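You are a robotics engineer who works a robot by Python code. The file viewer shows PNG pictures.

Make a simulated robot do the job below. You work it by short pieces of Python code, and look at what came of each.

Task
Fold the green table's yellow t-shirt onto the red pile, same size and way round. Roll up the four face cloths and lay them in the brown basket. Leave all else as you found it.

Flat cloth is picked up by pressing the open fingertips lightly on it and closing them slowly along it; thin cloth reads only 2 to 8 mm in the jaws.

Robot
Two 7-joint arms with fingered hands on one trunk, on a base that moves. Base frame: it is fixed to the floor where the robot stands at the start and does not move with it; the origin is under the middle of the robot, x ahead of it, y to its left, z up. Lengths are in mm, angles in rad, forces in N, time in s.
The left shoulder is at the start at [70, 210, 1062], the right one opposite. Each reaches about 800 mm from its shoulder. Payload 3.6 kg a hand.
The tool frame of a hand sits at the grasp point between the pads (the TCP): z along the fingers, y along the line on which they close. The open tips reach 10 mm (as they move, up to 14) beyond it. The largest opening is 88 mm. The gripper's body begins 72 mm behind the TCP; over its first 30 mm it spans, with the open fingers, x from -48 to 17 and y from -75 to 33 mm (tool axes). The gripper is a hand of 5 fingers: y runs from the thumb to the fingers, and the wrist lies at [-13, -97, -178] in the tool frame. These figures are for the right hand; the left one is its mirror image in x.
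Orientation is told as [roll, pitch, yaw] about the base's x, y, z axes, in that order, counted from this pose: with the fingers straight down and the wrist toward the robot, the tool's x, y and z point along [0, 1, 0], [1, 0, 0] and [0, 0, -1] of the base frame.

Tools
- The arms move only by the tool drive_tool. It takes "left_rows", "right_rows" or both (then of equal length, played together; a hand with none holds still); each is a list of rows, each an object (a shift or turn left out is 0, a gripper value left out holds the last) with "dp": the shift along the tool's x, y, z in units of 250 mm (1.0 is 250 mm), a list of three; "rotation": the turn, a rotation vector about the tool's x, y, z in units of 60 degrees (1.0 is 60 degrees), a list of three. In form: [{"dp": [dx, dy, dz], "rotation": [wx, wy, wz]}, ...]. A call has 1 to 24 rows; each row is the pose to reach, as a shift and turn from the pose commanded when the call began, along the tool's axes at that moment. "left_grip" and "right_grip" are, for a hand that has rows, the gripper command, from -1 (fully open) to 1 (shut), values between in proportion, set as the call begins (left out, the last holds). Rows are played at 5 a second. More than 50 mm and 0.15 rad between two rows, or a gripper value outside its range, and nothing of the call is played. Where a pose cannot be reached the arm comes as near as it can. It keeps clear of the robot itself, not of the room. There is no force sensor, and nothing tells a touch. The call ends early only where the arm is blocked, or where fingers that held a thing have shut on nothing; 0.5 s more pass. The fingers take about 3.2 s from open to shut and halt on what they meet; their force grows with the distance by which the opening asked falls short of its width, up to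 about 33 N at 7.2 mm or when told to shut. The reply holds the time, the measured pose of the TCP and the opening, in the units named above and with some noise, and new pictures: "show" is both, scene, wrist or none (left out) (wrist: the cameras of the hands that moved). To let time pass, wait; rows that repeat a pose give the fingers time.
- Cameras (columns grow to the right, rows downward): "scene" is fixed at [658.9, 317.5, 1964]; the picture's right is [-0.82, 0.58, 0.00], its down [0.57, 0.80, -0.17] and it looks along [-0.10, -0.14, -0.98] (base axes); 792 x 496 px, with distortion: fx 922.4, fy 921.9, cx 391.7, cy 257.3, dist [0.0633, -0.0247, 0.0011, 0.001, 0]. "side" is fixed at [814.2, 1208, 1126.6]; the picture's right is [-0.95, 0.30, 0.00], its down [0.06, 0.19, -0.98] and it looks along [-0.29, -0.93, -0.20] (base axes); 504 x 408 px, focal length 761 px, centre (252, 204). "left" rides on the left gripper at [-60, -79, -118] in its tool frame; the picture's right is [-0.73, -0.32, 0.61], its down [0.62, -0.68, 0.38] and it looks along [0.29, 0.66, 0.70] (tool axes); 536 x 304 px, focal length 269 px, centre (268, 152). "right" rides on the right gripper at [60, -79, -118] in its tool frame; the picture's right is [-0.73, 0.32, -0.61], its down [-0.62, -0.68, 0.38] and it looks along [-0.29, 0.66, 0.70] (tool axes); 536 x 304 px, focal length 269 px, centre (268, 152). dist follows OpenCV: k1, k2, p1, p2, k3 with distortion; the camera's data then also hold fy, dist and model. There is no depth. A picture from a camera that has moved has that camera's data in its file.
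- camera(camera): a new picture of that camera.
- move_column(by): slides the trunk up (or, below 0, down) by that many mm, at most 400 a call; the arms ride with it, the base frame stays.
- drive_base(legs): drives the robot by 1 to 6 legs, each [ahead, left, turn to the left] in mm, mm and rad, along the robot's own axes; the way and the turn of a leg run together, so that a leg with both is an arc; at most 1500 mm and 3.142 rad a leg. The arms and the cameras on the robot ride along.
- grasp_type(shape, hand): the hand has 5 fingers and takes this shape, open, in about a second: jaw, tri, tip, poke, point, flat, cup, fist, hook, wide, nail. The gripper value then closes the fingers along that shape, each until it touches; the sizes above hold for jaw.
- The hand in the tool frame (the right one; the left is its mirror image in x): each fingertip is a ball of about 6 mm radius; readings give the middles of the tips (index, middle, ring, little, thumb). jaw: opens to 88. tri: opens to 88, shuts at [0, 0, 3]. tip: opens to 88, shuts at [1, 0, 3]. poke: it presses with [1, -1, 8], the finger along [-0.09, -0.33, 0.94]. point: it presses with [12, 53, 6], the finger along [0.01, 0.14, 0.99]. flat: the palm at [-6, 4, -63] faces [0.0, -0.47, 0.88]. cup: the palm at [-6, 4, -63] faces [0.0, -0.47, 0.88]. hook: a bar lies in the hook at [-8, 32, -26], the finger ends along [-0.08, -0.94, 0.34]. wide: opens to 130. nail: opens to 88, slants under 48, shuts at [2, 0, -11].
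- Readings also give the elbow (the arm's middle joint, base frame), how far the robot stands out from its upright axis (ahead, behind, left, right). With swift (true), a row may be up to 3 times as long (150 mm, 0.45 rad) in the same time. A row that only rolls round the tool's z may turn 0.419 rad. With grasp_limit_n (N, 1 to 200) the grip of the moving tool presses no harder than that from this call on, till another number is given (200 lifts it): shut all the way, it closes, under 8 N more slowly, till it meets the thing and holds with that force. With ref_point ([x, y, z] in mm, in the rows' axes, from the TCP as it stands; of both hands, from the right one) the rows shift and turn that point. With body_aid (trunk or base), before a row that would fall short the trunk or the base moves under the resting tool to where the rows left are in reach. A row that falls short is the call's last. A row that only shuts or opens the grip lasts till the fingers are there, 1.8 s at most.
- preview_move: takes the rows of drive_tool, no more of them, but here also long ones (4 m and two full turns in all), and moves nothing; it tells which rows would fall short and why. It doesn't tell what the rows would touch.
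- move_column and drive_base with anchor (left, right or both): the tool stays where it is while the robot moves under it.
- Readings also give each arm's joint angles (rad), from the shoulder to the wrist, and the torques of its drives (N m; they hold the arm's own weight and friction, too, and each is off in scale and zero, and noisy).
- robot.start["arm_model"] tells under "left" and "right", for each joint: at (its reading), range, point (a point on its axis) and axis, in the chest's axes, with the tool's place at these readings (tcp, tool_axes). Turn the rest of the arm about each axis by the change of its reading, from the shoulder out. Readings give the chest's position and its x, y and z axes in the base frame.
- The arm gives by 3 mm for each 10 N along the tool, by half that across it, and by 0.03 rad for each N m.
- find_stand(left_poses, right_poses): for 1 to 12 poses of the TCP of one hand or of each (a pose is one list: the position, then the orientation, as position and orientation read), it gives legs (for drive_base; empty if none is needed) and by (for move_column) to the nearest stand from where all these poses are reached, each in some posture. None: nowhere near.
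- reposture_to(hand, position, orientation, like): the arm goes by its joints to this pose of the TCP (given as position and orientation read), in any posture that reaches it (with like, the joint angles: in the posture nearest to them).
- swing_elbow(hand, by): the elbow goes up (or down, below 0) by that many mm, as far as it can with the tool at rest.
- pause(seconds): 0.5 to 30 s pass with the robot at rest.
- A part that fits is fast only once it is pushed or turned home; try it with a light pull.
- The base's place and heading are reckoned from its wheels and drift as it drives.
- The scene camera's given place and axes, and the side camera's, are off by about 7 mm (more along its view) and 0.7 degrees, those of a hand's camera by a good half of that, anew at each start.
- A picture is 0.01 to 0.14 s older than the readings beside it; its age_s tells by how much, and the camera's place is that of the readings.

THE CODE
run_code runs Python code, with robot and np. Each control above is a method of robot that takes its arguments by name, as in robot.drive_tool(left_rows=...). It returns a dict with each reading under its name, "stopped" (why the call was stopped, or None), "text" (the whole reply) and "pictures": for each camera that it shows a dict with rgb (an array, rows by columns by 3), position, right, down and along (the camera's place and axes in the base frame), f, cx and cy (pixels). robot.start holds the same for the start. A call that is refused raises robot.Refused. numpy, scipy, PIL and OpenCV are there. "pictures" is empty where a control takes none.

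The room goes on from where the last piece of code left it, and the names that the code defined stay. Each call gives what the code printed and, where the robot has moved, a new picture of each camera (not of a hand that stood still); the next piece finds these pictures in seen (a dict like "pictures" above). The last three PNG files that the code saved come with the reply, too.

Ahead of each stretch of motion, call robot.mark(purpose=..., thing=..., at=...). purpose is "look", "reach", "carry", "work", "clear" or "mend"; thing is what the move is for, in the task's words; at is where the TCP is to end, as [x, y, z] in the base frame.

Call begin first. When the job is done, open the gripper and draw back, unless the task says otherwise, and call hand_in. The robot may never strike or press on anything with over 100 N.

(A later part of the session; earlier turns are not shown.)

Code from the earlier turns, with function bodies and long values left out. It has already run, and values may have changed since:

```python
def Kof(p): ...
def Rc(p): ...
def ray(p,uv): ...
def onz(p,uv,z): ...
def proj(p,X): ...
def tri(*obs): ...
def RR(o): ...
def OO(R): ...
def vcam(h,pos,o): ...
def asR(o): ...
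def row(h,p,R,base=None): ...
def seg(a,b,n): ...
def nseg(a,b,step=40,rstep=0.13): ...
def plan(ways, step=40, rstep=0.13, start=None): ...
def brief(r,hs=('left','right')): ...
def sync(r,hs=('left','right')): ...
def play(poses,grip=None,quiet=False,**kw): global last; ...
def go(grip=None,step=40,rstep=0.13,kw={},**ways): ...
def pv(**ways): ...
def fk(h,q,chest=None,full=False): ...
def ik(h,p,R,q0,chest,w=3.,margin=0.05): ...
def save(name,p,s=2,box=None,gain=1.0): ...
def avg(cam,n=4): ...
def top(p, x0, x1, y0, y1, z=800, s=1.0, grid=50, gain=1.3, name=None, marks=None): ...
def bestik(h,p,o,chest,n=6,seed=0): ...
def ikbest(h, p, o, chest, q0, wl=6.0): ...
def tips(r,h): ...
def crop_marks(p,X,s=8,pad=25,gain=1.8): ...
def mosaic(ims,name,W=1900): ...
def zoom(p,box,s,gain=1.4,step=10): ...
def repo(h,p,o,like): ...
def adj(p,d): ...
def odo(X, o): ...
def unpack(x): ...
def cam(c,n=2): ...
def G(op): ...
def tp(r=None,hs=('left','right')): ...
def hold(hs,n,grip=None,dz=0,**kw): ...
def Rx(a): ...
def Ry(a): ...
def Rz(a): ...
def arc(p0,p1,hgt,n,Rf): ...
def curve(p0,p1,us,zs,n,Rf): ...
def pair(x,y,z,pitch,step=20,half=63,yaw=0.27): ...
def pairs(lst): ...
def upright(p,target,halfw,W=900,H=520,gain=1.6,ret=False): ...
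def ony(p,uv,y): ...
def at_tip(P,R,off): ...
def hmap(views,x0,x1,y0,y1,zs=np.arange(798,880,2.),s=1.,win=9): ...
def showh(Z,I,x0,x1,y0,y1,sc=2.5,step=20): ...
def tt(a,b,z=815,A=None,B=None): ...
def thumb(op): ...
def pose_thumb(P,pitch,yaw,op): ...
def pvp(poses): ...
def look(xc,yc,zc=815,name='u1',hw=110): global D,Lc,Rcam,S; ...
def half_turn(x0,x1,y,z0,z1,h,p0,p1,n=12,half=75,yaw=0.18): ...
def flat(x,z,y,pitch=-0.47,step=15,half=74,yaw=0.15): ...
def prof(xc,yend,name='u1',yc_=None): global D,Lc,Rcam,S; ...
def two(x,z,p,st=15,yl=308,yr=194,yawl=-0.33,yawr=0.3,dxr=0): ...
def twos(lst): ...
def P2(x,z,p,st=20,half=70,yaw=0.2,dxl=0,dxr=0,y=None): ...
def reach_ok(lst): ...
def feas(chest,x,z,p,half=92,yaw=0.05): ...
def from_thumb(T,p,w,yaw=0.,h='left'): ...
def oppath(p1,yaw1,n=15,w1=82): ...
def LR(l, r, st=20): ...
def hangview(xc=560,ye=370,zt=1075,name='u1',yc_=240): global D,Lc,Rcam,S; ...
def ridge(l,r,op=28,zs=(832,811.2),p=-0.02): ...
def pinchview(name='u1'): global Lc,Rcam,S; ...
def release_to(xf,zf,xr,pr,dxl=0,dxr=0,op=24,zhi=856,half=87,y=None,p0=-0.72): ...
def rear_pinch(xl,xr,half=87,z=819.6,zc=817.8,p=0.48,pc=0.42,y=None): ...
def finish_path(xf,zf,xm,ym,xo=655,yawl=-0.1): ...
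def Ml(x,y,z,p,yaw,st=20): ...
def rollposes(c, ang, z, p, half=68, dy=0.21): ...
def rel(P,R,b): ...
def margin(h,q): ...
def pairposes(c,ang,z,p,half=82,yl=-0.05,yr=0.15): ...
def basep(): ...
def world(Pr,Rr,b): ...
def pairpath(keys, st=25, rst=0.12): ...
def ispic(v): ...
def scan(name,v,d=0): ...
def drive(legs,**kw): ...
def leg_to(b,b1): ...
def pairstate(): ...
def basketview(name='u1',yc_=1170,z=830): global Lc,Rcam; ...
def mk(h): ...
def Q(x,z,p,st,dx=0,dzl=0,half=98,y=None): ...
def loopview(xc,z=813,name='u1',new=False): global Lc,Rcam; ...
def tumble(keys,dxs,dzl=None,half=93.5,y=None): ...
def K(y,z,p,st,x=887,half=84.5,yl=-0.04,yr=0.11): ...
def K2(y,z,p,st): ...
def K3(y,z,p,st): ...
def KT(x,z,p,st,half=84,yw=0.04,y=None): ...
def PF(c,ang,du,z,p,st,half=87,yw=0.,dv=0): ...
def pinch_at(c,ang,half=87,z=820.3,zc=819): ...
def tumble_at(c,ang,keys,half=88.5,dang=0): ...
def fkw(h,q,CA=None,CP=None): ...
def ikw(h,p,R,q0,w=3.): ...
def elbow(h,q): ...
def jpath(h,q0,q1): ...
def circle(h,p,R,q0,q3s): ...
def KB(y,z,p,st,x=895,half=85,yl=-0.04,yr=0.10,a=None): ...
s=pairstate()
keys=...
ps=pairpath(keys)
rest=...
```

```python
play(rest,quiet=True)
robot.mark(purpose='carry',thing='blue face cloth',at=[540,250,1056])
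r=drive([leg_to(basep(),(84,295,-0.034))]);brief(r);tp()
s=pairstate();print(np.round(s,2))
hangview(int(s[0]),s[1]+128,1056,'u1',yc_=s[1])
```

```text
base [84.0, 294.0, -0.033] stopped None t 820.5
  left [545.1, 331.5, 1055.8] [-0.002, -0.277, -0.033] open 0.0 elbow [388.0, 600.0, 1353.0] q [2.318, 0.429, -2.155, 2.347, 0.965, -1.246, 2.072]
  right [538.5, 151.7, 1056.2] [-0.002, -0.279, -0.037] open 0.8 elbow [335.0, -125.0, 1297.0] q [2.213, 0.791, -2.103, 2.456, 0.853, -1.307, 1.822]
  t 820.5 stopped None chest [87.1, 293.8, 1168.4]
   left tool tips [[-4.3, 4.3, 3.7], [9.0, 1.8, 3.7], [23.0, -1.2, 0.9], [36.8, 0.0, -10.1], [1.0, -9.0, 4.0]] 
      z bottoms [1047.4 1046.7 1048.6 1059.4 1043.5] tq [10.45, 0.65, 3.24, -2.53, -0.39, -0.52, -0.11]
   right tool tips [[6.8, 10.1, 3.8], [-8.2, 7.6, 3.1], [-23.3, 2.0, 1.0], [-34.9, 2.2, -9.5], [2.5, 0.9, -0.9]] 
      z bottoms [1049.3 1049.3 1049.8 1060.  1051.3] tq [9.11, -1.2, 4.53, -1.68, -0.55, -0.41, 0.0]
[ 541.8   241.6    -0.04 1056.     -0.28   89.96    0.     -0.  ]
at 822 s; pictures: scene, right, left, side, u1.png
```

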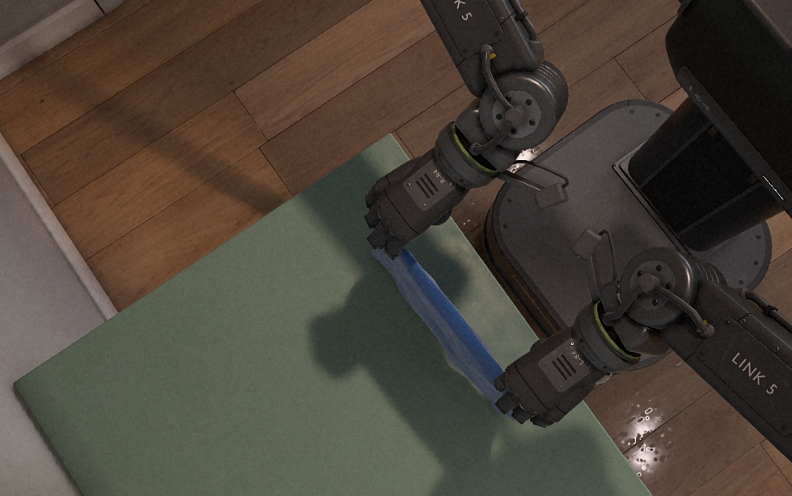

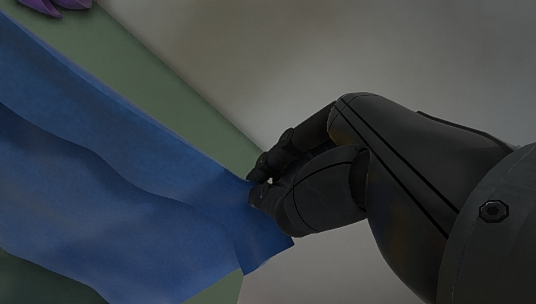

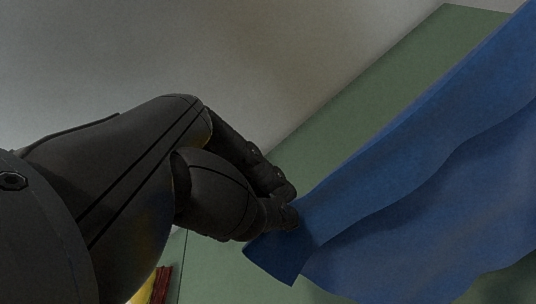

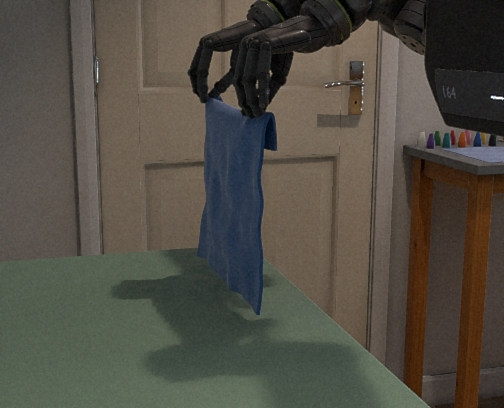

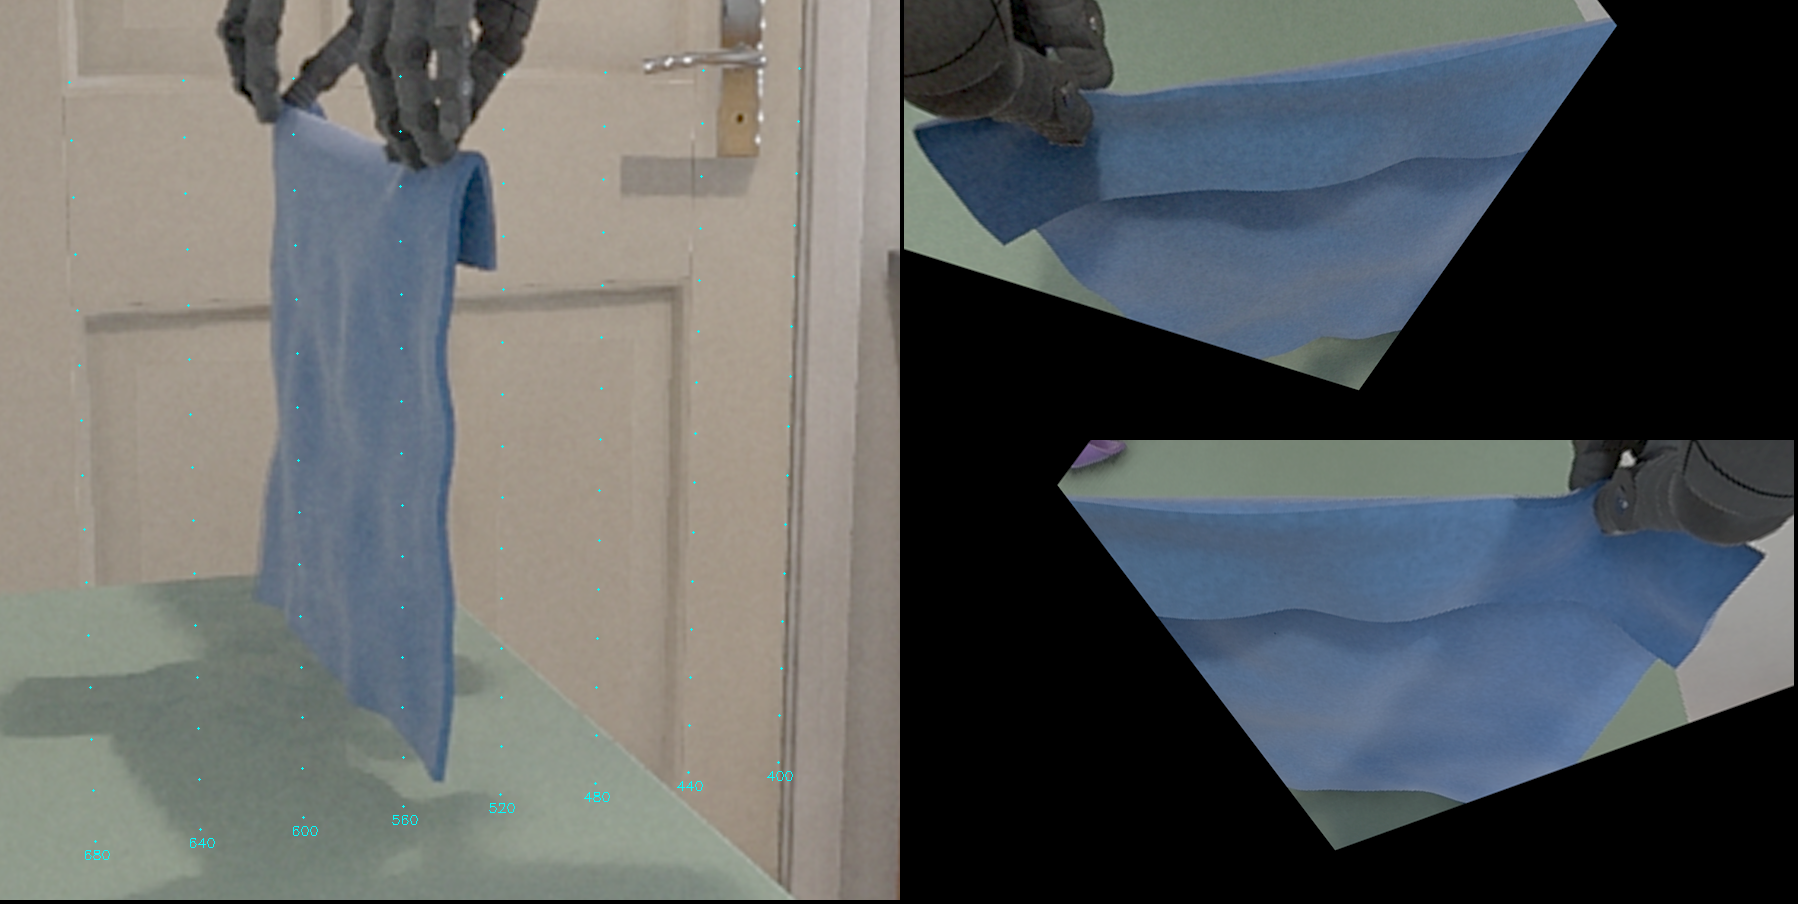

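```python
yc=274
keys=[(558,1052,-.27,12),(564,1040,-.26,7),(588,1022,-.24,13),(616,998,-.2,16),(728,870,-.08,22),(768,834,.05,16),(784,821,.1,10)]
ps=plan(twos([Q(x,z,p,st,0,0,90) for x,z,p,st in keys]),rstep=0.14)
ht=[(781,837,-.17,10),(770,847,-.47,10),(751,848,-.72,11),(731,842,-.79,11),(716,833,-.78,9),(706,822,-.72,7)]
full=plan(twos([Q(x,z,p,st,0,0,90) for x,z,p,st in keys+ht]),rstep=0.14)
robot.mark(purpose='work',thing='blue face cloth',at=[784,274,821])
if pvp(full) and pvp(ps):
    play(ps);tp()
    prof(700,yc+128+30,'u1',yc_=yc+25)
```

```text
left [785.1, 364.2, 821.5] [0.0, 0.098, -0.002] open 0.0 elbow [466.0, 509.0, 1120.0] q [1.452, 0.141, -2.04, 0.752, 1.398, -0.744, 0.887]
  right [785.3, 185.4, 821.5] [0.0, 0.098, 0.002] open 0.8 elbow [449.0, 67.0, 1111.0] q [1.419, 0.103, -1.984, 0.653, 1.443, -0.733, 0.723]
  t 828.6 stopped None chest [88.4, 294.9, 1169.0]
   left tool tips [[-4.3, 4.3, 3.7], [9.8, 0.6, 4.5], [23.2, -1.1, -0.5], [36.8, 0.0, -10.1], [1.0, -9.0, 4.0]] 
      z bottoms [811.4 811.  816.1 825.6 812.4] tq [15.49, 0.78, 2.56, -2.24, -0.2, -0.19, -0.11]
   right tool tips [[6.8, 10.1, 3.8], [-8.2, 7.6, 3.1], [-23.3, 2.0, 1.0], [-34.9, 2.2, -9.5], [2.5, 0.9, -0.9]] 
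      z bottoms [810.7 811.7 814.3 824.7 816.3] tq [14.58, -0.27, 2.81, -1.57, -0.19, 0.01, -0.1]
at 829 s; pictures: scene, right, left, side, u1.png
```

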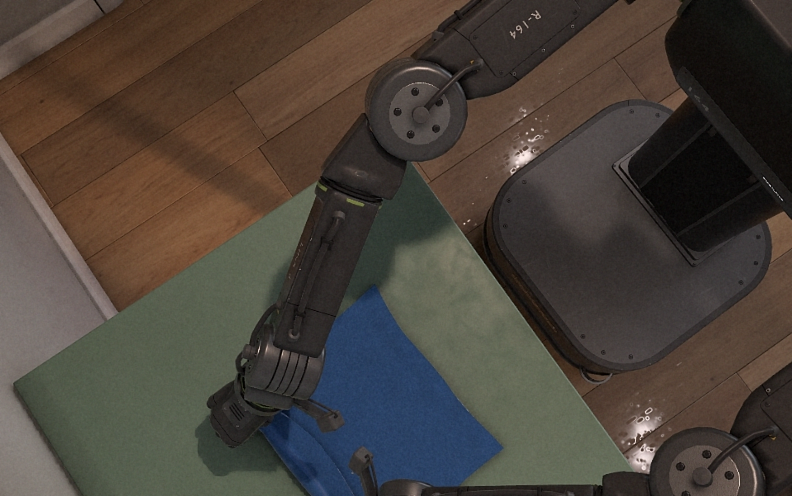

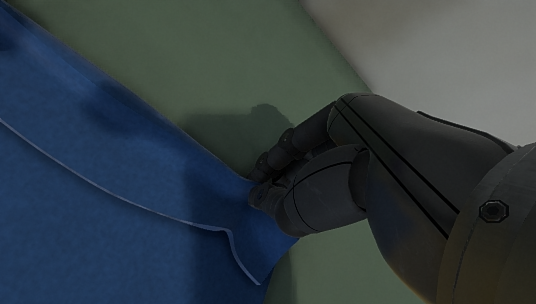

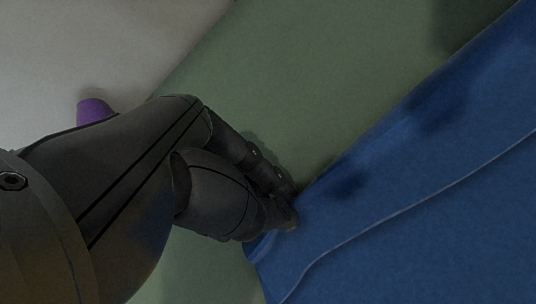

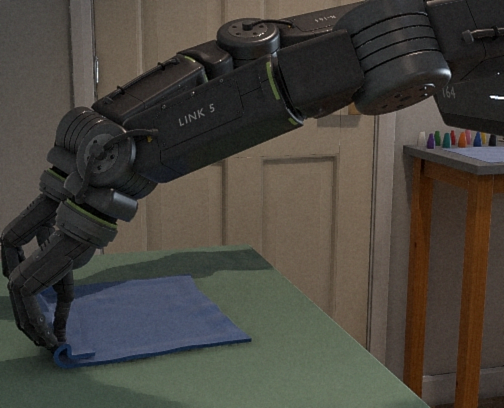

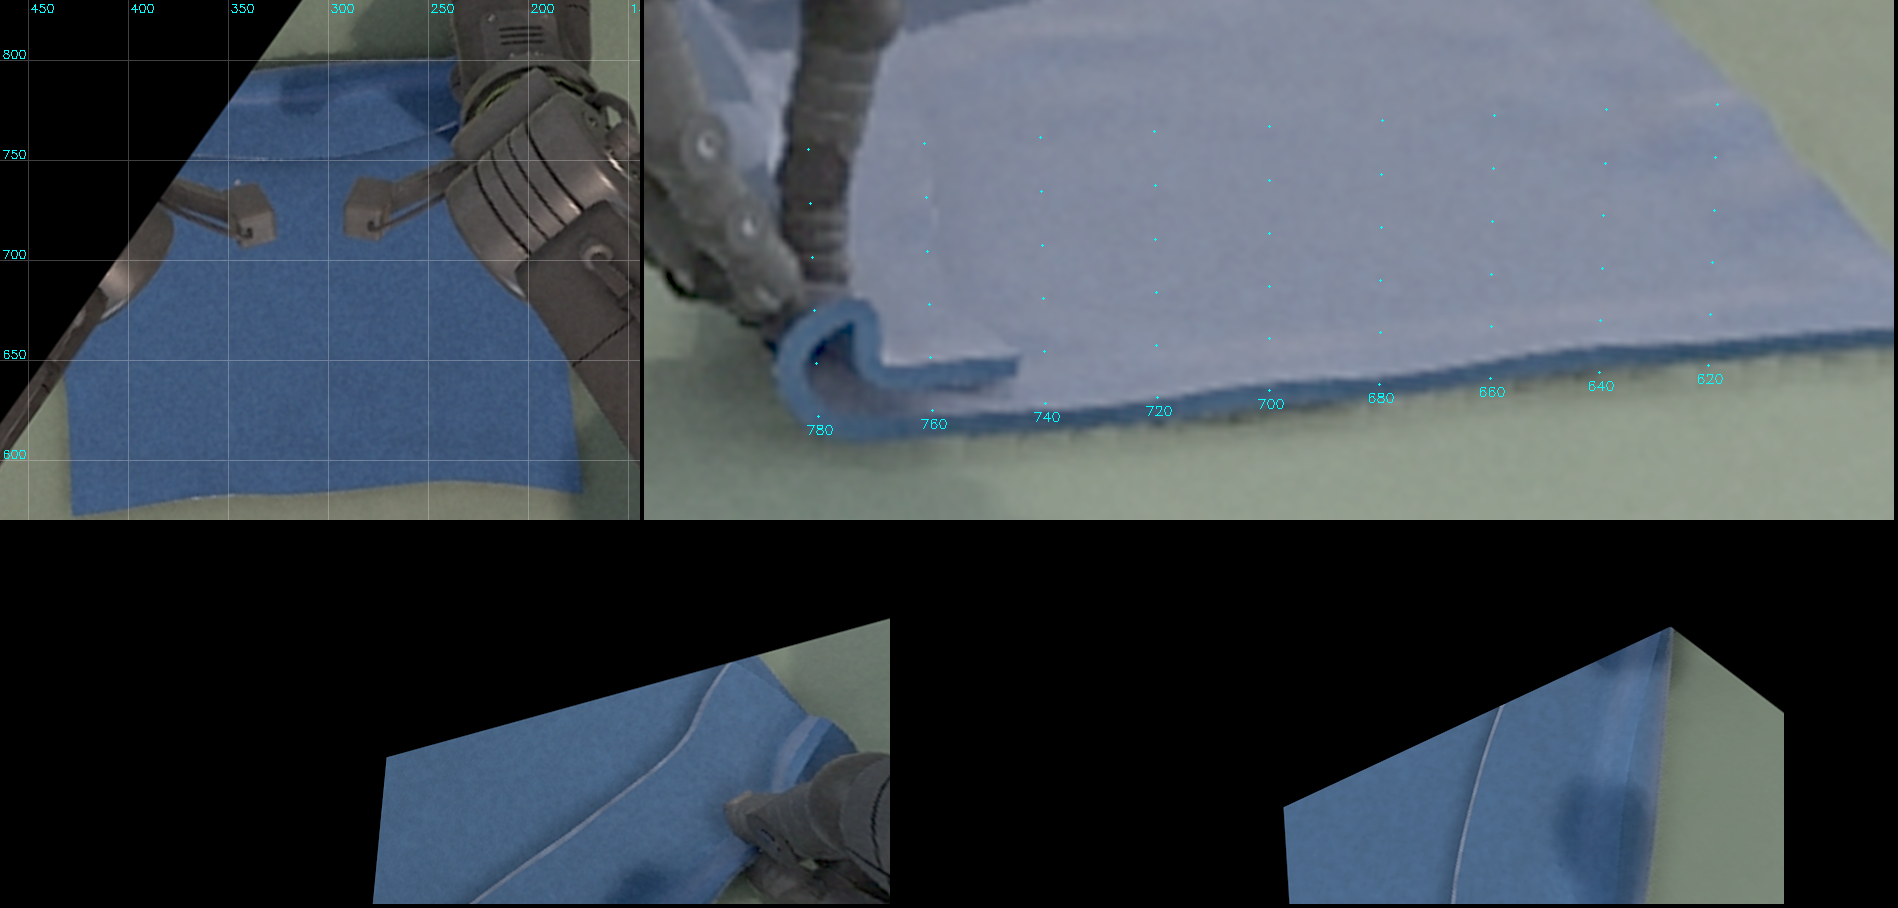

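```python
ps=plan(twos([Q(x,z,p,st,0,0,90) for x,z,p,st in ht]),rstep=0.14)
robot.mark(purpose='work',thing='blue face cloth',at=[706,274,822])
if pvp(ps):
    play(ps);tp()
    prof(720,yc+128+30,'u1',yc_=yc+25)
```

```text
left [706.1, 364.7, 822.6] [0.0, -0.719, 0.0] open 0.0 elbow [429.0, 605.0, 1057.0] q [1.211, 0.459, -1.997, 1.573, -0.332, -1.264, 2.096]
  right [706.2, 184.7, 822.4] [0.002, -0.722, -0.005] open 0.4 elbow [413.0, -37.0, 1071.0] q [1.271, 0.449, -2.082, 1.553, -0.34, -1.196, 2.166]
  t 832.1 stopped None chest [87.9, 294.9, 1169.2]
   left tool tips [[-5.4, 4.9, 3.8], [9.8, 0.6, 4.5], [23.8, -0.9, 0.9], [36.8, 0.0, -10.1], [-0.1, -8.1, 2.7]] 
      z bottoms [817.  813.6 815.3 824.2 809.2] tq [13.05, 0.86, 4.12, 0.71, -0.4, -0.27, -0.05]
   right tool tips [[7.0, 10.9, 4.1], [-8.3, 6.7, 3.2], [-23.5, 0.6, 0.1], [-34.9, 2.2, -9.5], [2.5, 0.9, -0.9]] 
      z bottoms [820.5 818.4 816.7 824.9 817.7] tq [12.04, 0.79, 4.8, 0.63, -0.49, -0.36, -0.02]
at 832 s; pictures: scene, right, left, side, u1.png
```

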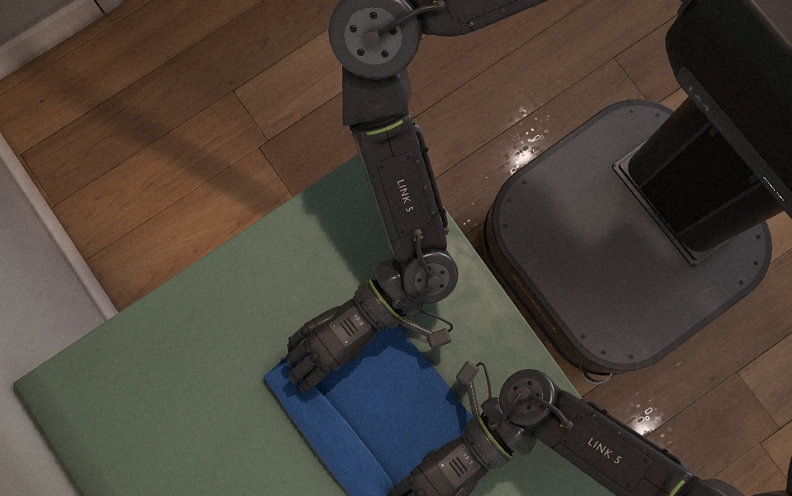

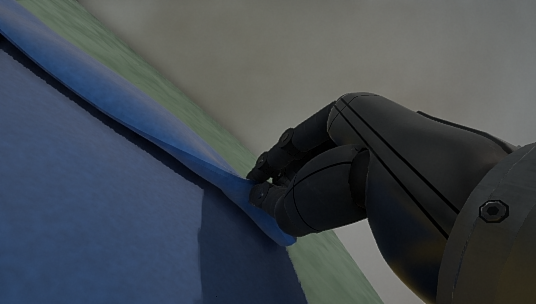

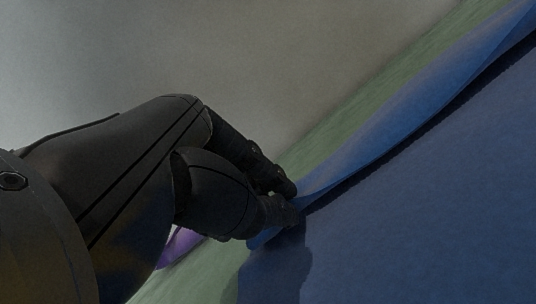

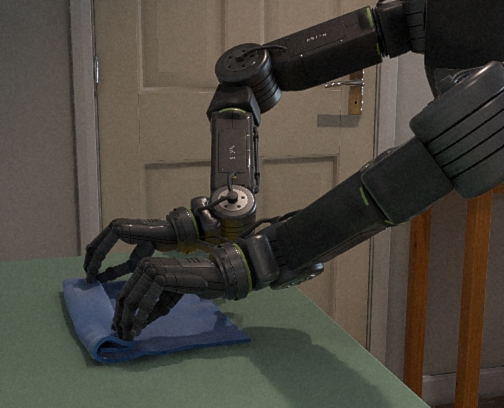

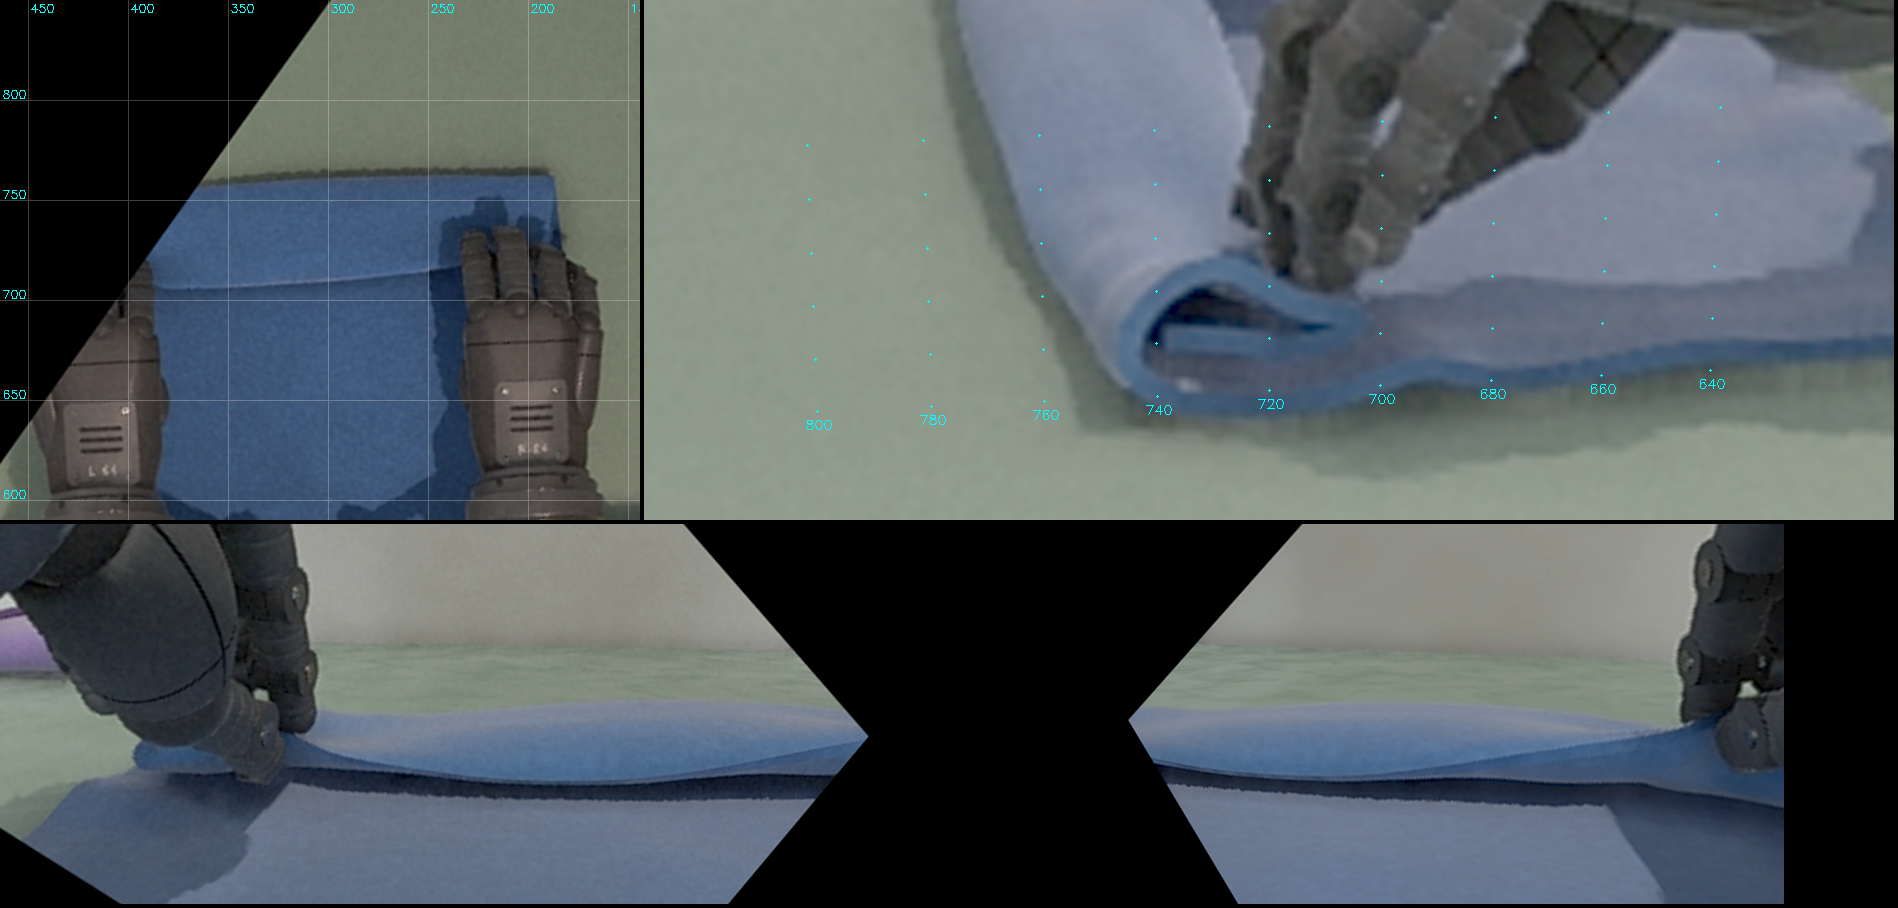

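```python
ps=release_to(706,822,745,.48,zhi=856,half=87,p0=-0.72)
robot.mark(purpose='reach',thing='blue face cloth',at=[748,274,851])
if pvp(ps):
    play(ps,{'left':G(26),'right':G(26)})
    prof(730,yc+128+30,'u1',yc_=yc+25);loopview(735,815,'u2')
```

```text
['right hand would fall short: row 15 (row 15: the arm is stretched; short by 3.0 mm and 0.052 rad; no clear posture reaches the last pose from here; it does with the base 100.0 mm ahead and 0.0 to the left; it does with the tool turned by [0.332, -0.367, -0.175] rad about the base axes; with body_aid the robot looks for a place from which the rows are in reach)']
at 832 s; pictures: scene, side
```

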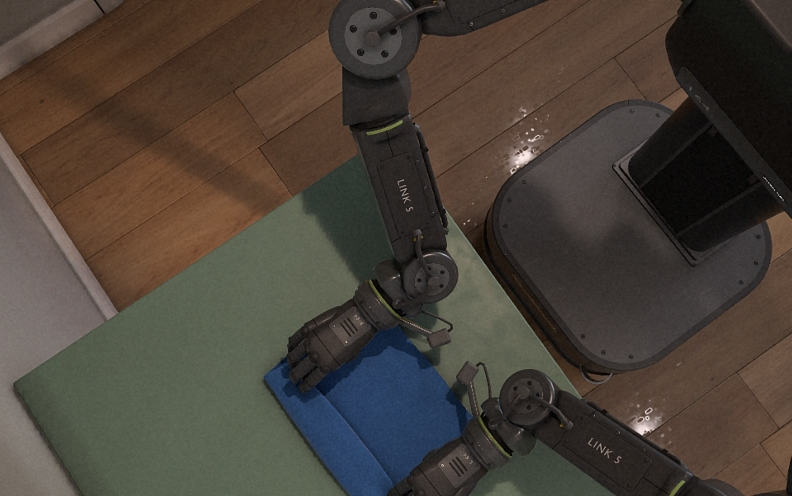

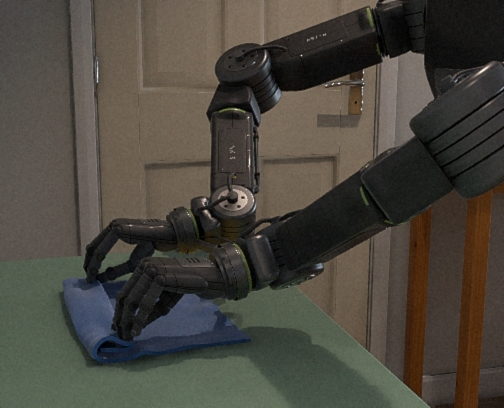

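```python
ps=release_to(706,822,705,.48,zhi=862,half=87,p0=-0.72)
if pvp(ps):
    play(ps,{'left':G(26),'right':G(26)},quiet=True)
    r=drive([[45,1.5,0]]);brief(r)
    prof(730,yc+128+30,'u1',yc_=yc+25);loopview(735,815,'u2')
```

```text
base [128.9, 293.5, -0.031] stopped None t 837.5
  left [753.2, 362.2, 857.3] [-0.004, 0.476, -0.002] open 27.3 elbow [510.0, 537.0, 1127.0] q [1.452, 0.237, -1.742, 0.901, 1.487, -1.211, 0.738]
  right [753.1, 187.5, 857.8] [0.0, 0.48, -0.002] open 26.5 elbow [496.0, 43.0, 1139.0] q [1.506, 0.187, -1.888, 0.826, 1.648, -1.147, 0.627]
  t 837.5 stopped None chest [133.2, 295.5, 1168.0]
at 837 s; pictures: scene, right, left, side, u1.png, u2.png
```

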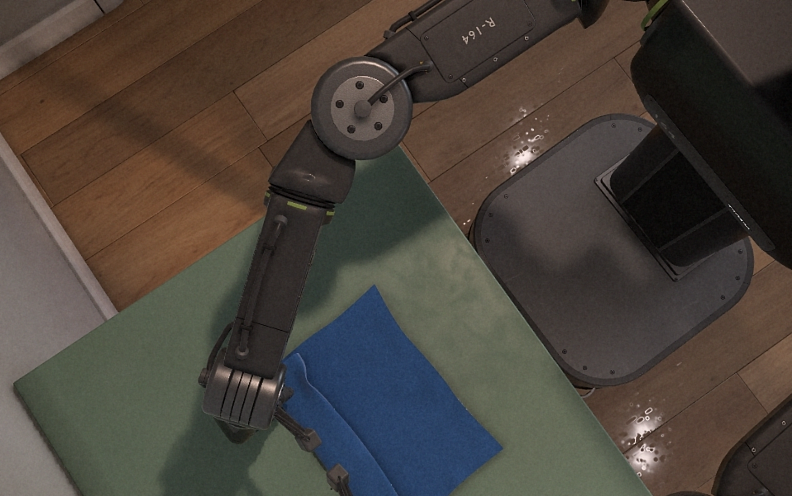

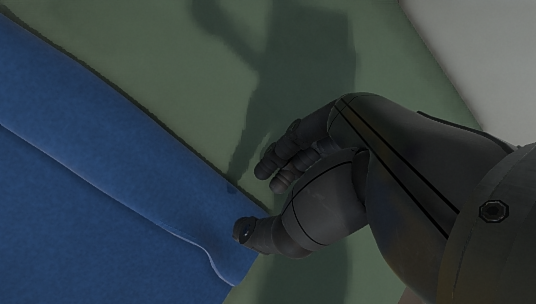

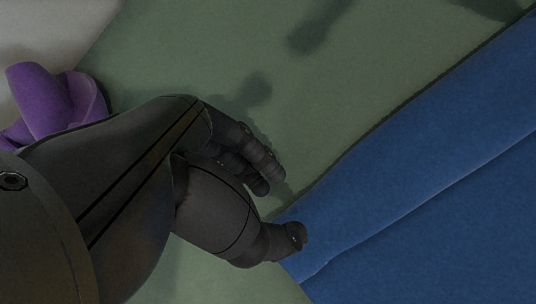

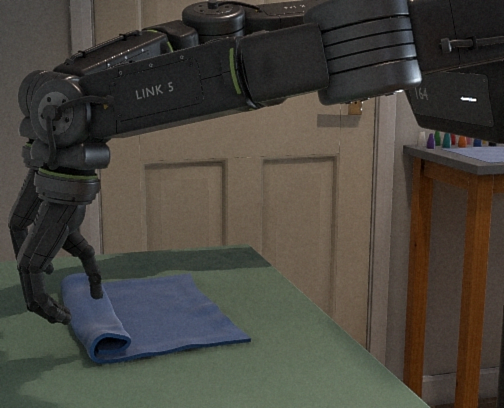

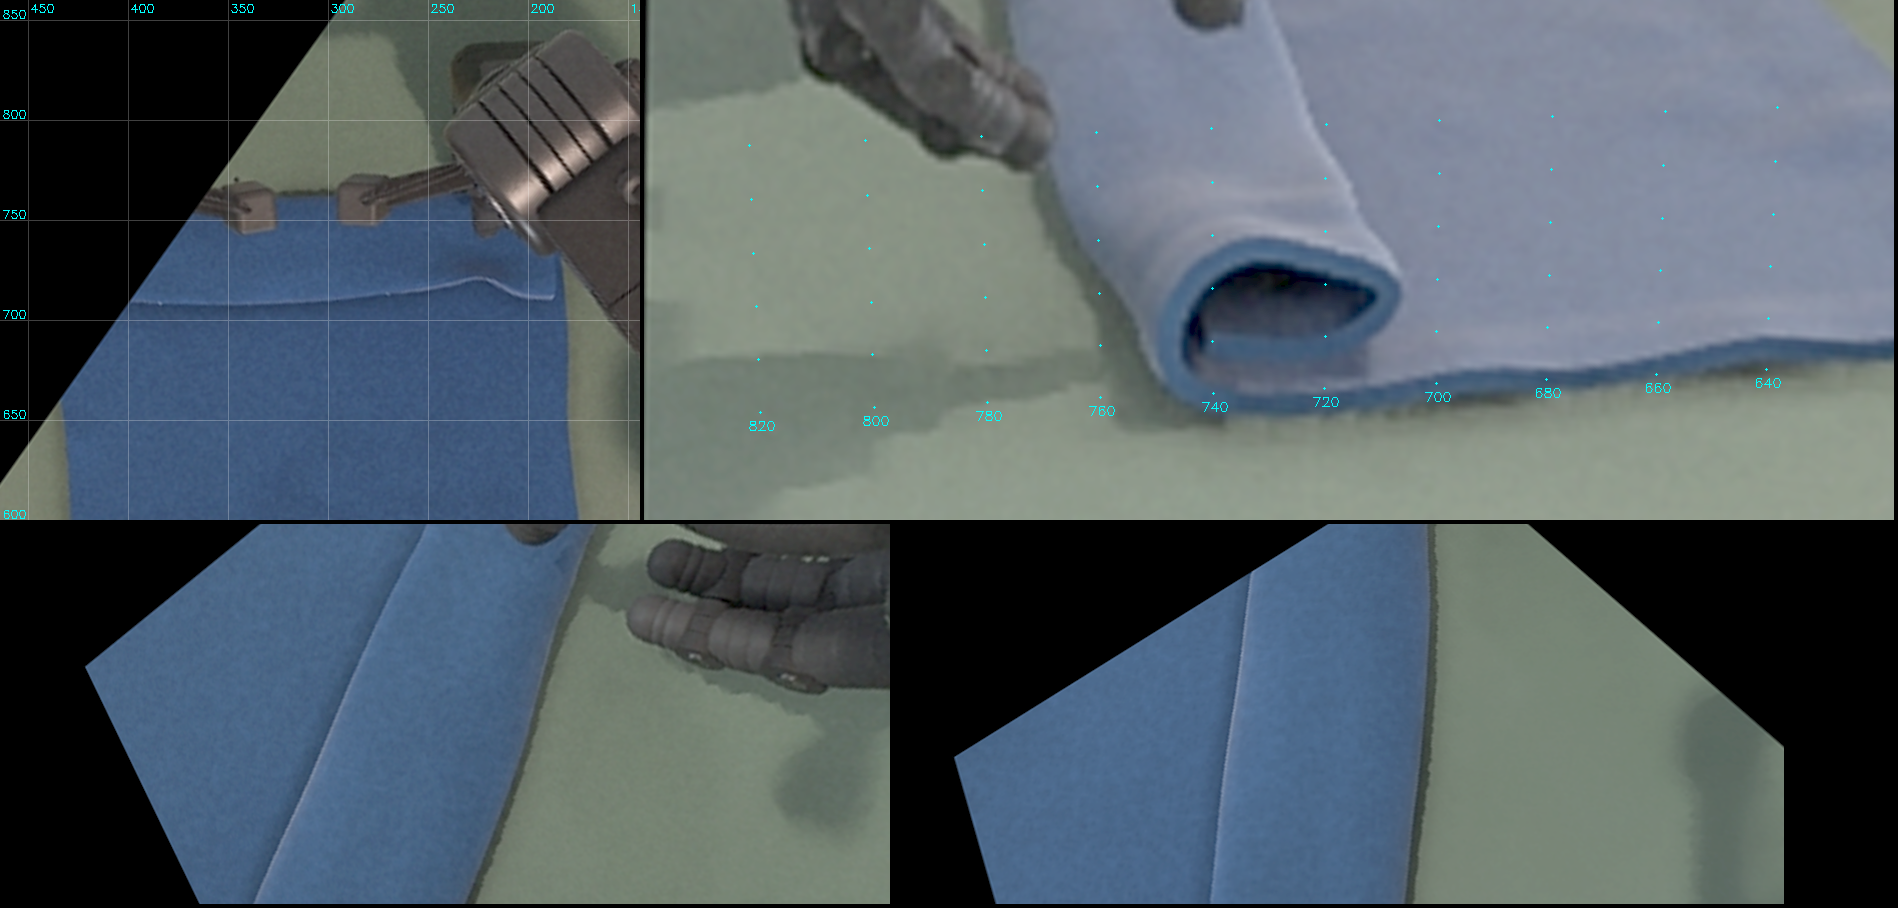

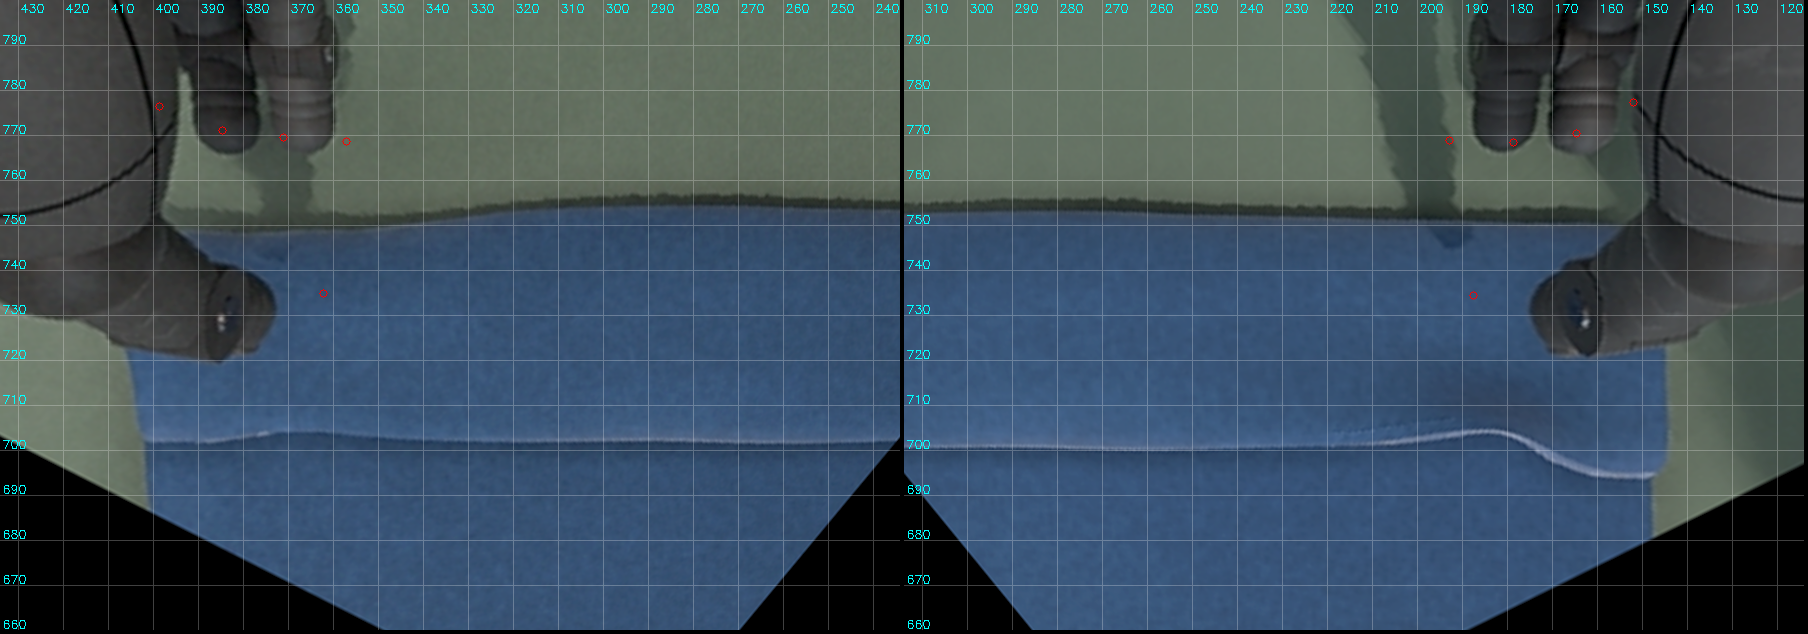

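```python
robot.mark(purpose='reach',thing='blue face cloth',at=[741,274,818])
k=dict(half=87,yaw=0.0,dxl=-1,dxr=1)
if pvp(plan(twos([P2(743,836,.48,11,**k),P2(741,819.6,.48,7,**k),P2(741,817.8,.42,7,**k)]))):
    r=rear_pinch(740,742,half=87)
    prof(720,yc+128+30,'u1',yc_=yc+25)
```

```text
left [740.0, 360.8, 817.7] [-0.002, 0.419, -0.002] open 0.0 elbow [505.0, 552.0, 1109.0] q [1.395, 0.286, -1.775, 1.028, 1.374, -1.11, 0.866]
  right [740.7, 187.3, 817.9] [0.0, 0.417, -0.002] open 0.0 elbow [491.0, 24.0, 1125.0] q [1.461, 0.244, -1.923, 0.97, 1.529, -1.025, 0.763]
  t 841.7 stopped None chest [133.7, 295.5, 1168.0]
   left tool tips [[-6.1, 2.7, 3.7], [9.8, 1.1, 4.3], [22.7, -0.9, 1.3], [36.3, 0.3, -9.6], [-0.8, -14.4, 3.5]] 
      z bottoms [807.2 807.3 810.8 820.3 814.4] tq [15.46, 0.79, 3.72, -1.05, -0.24, -0.1, -0.13]
   right tool tips [[3.5, 5.4, 5.0], [-10.0, 2.5, 3.5], [-23.9, -0.6, -0.3], [-36.0, 0.1, -10.1], [-0.1, -7.8, 3.6]] 
      z bottoms [805.1 807.7 812.4 821.1 811.8] tq [14.96, 1.06, 3.72, -0.45, -0.33, -0.06, -0.02]
at 842 s; pictures: scene, right, left, side, u1.png
```

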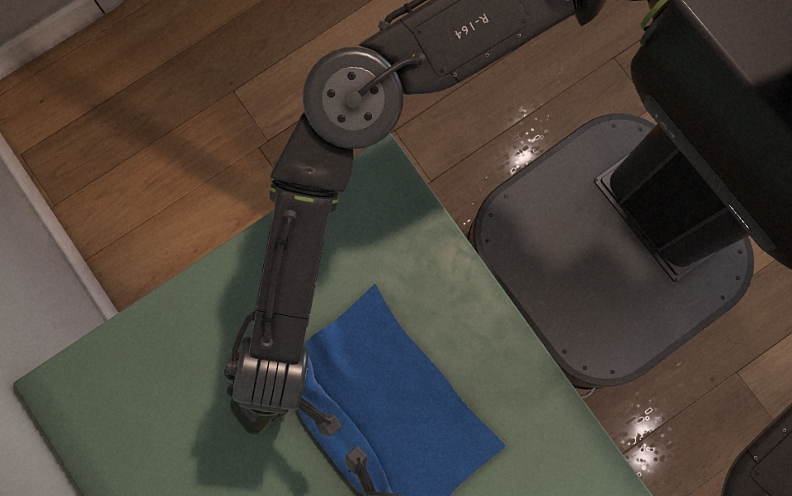

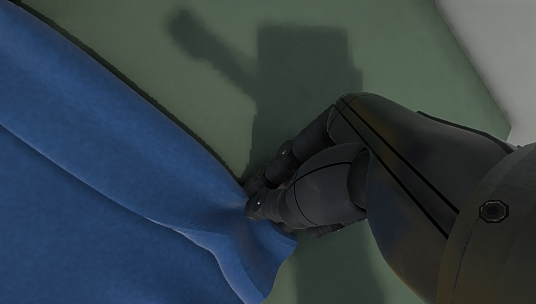

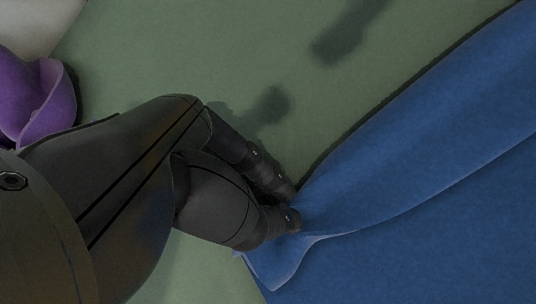

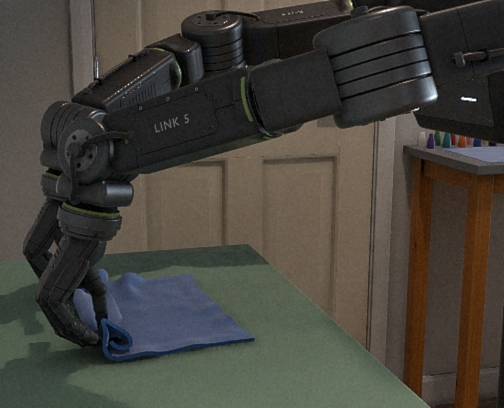

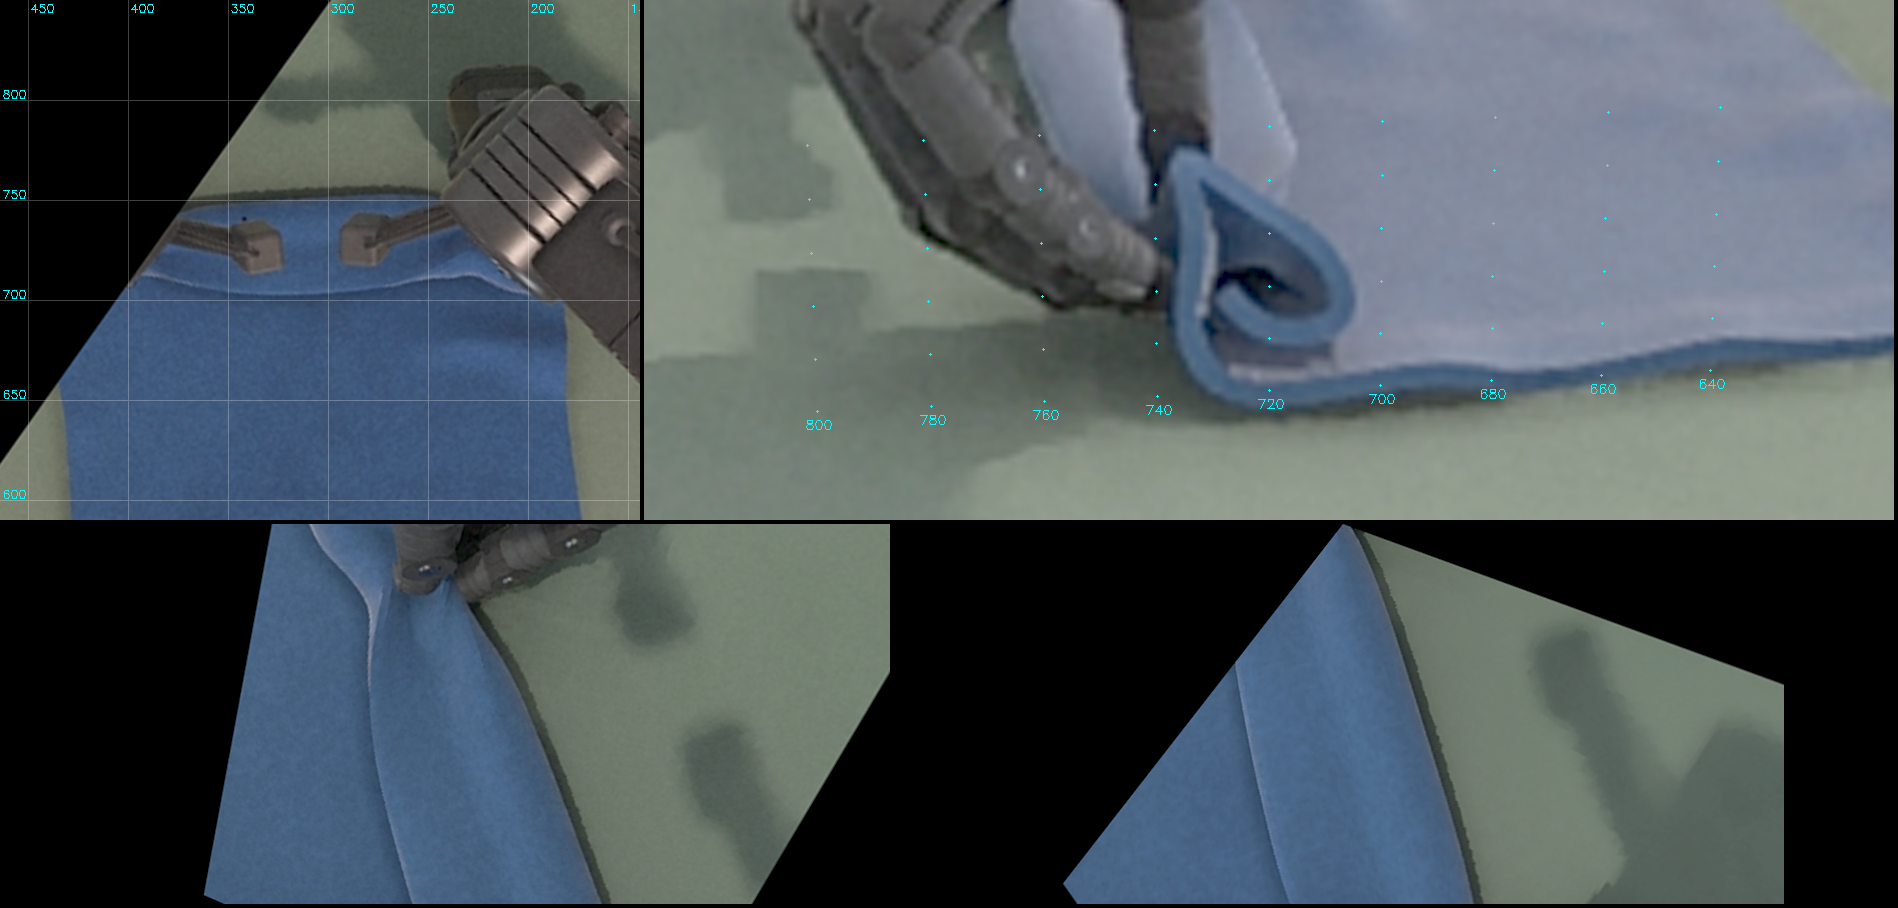

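```python
x=741
keys=[(x+1,827,.15,12),(x-6,840,-.27,12),(x-21,850,-.7,12),(x-39,851,-.84,11),(x-50,842,-.85,10),(x-60,833,-.85,9),(x-69,826,-.82,7)]
ps=tumble(keys,[1,1,0,0,0,0,0],half=88.5)
robot.mark(purpose='work',thing='blue face cloth',at=[672,274,826])
if pvp(ps):
    r=play(ps);tp()
    prof(690,yc+128+30,'u1',yc_=yc+25)
```

```text
left [671.5, 361.6, 826.2] [0.002, -0.819, -0.004] open 0.0 elbow [403.0, 641.0, 975.0] q [0.785, 0.585, -1.614, 1.812, -0.721, -1.367, 1.826]
  right [670.0, 185.7, 825.9] [0.0, -0.819, -0.002] open 0.0 elbow [407.0, -76.0, 1016.0] q [0.998, 0.606, -1.873, 1.819, -0.644, -1.379, 1.991]
  t 846.0 stopped None chest [132.1, 295.4, 1168.1]
   left tool tips [[-5.9, 7.8, 5.1], [9.8, 3.9, 5.4], [22.7, -0.9, 1.3], [35.6, 0.2, -10.4], [-2.4, -6.0, 1.9]] 
      z bottoms [822.4 819.4 818.7 827.5 814.5] tq [10.17, 2.58, 3.89, 1.78, -0.3, -0.52, -0.12]
   right tool tips [[6.5, 3.2, 4.0], [-9.1, 1.9, 5.9], [-23.9, -0.6, -0.3], [-36.0, 0.1, -10.1], [-0.1, -3.0, 3.2]] 
      z bottoms [819.5 817.3 819.7 826.9 815.5] tq [9.55, 3.16, 4.94, 1.75, -0.29, -0.63, -0.13]
at 846 s; pictures: scene, right, left, side, u1.png
```

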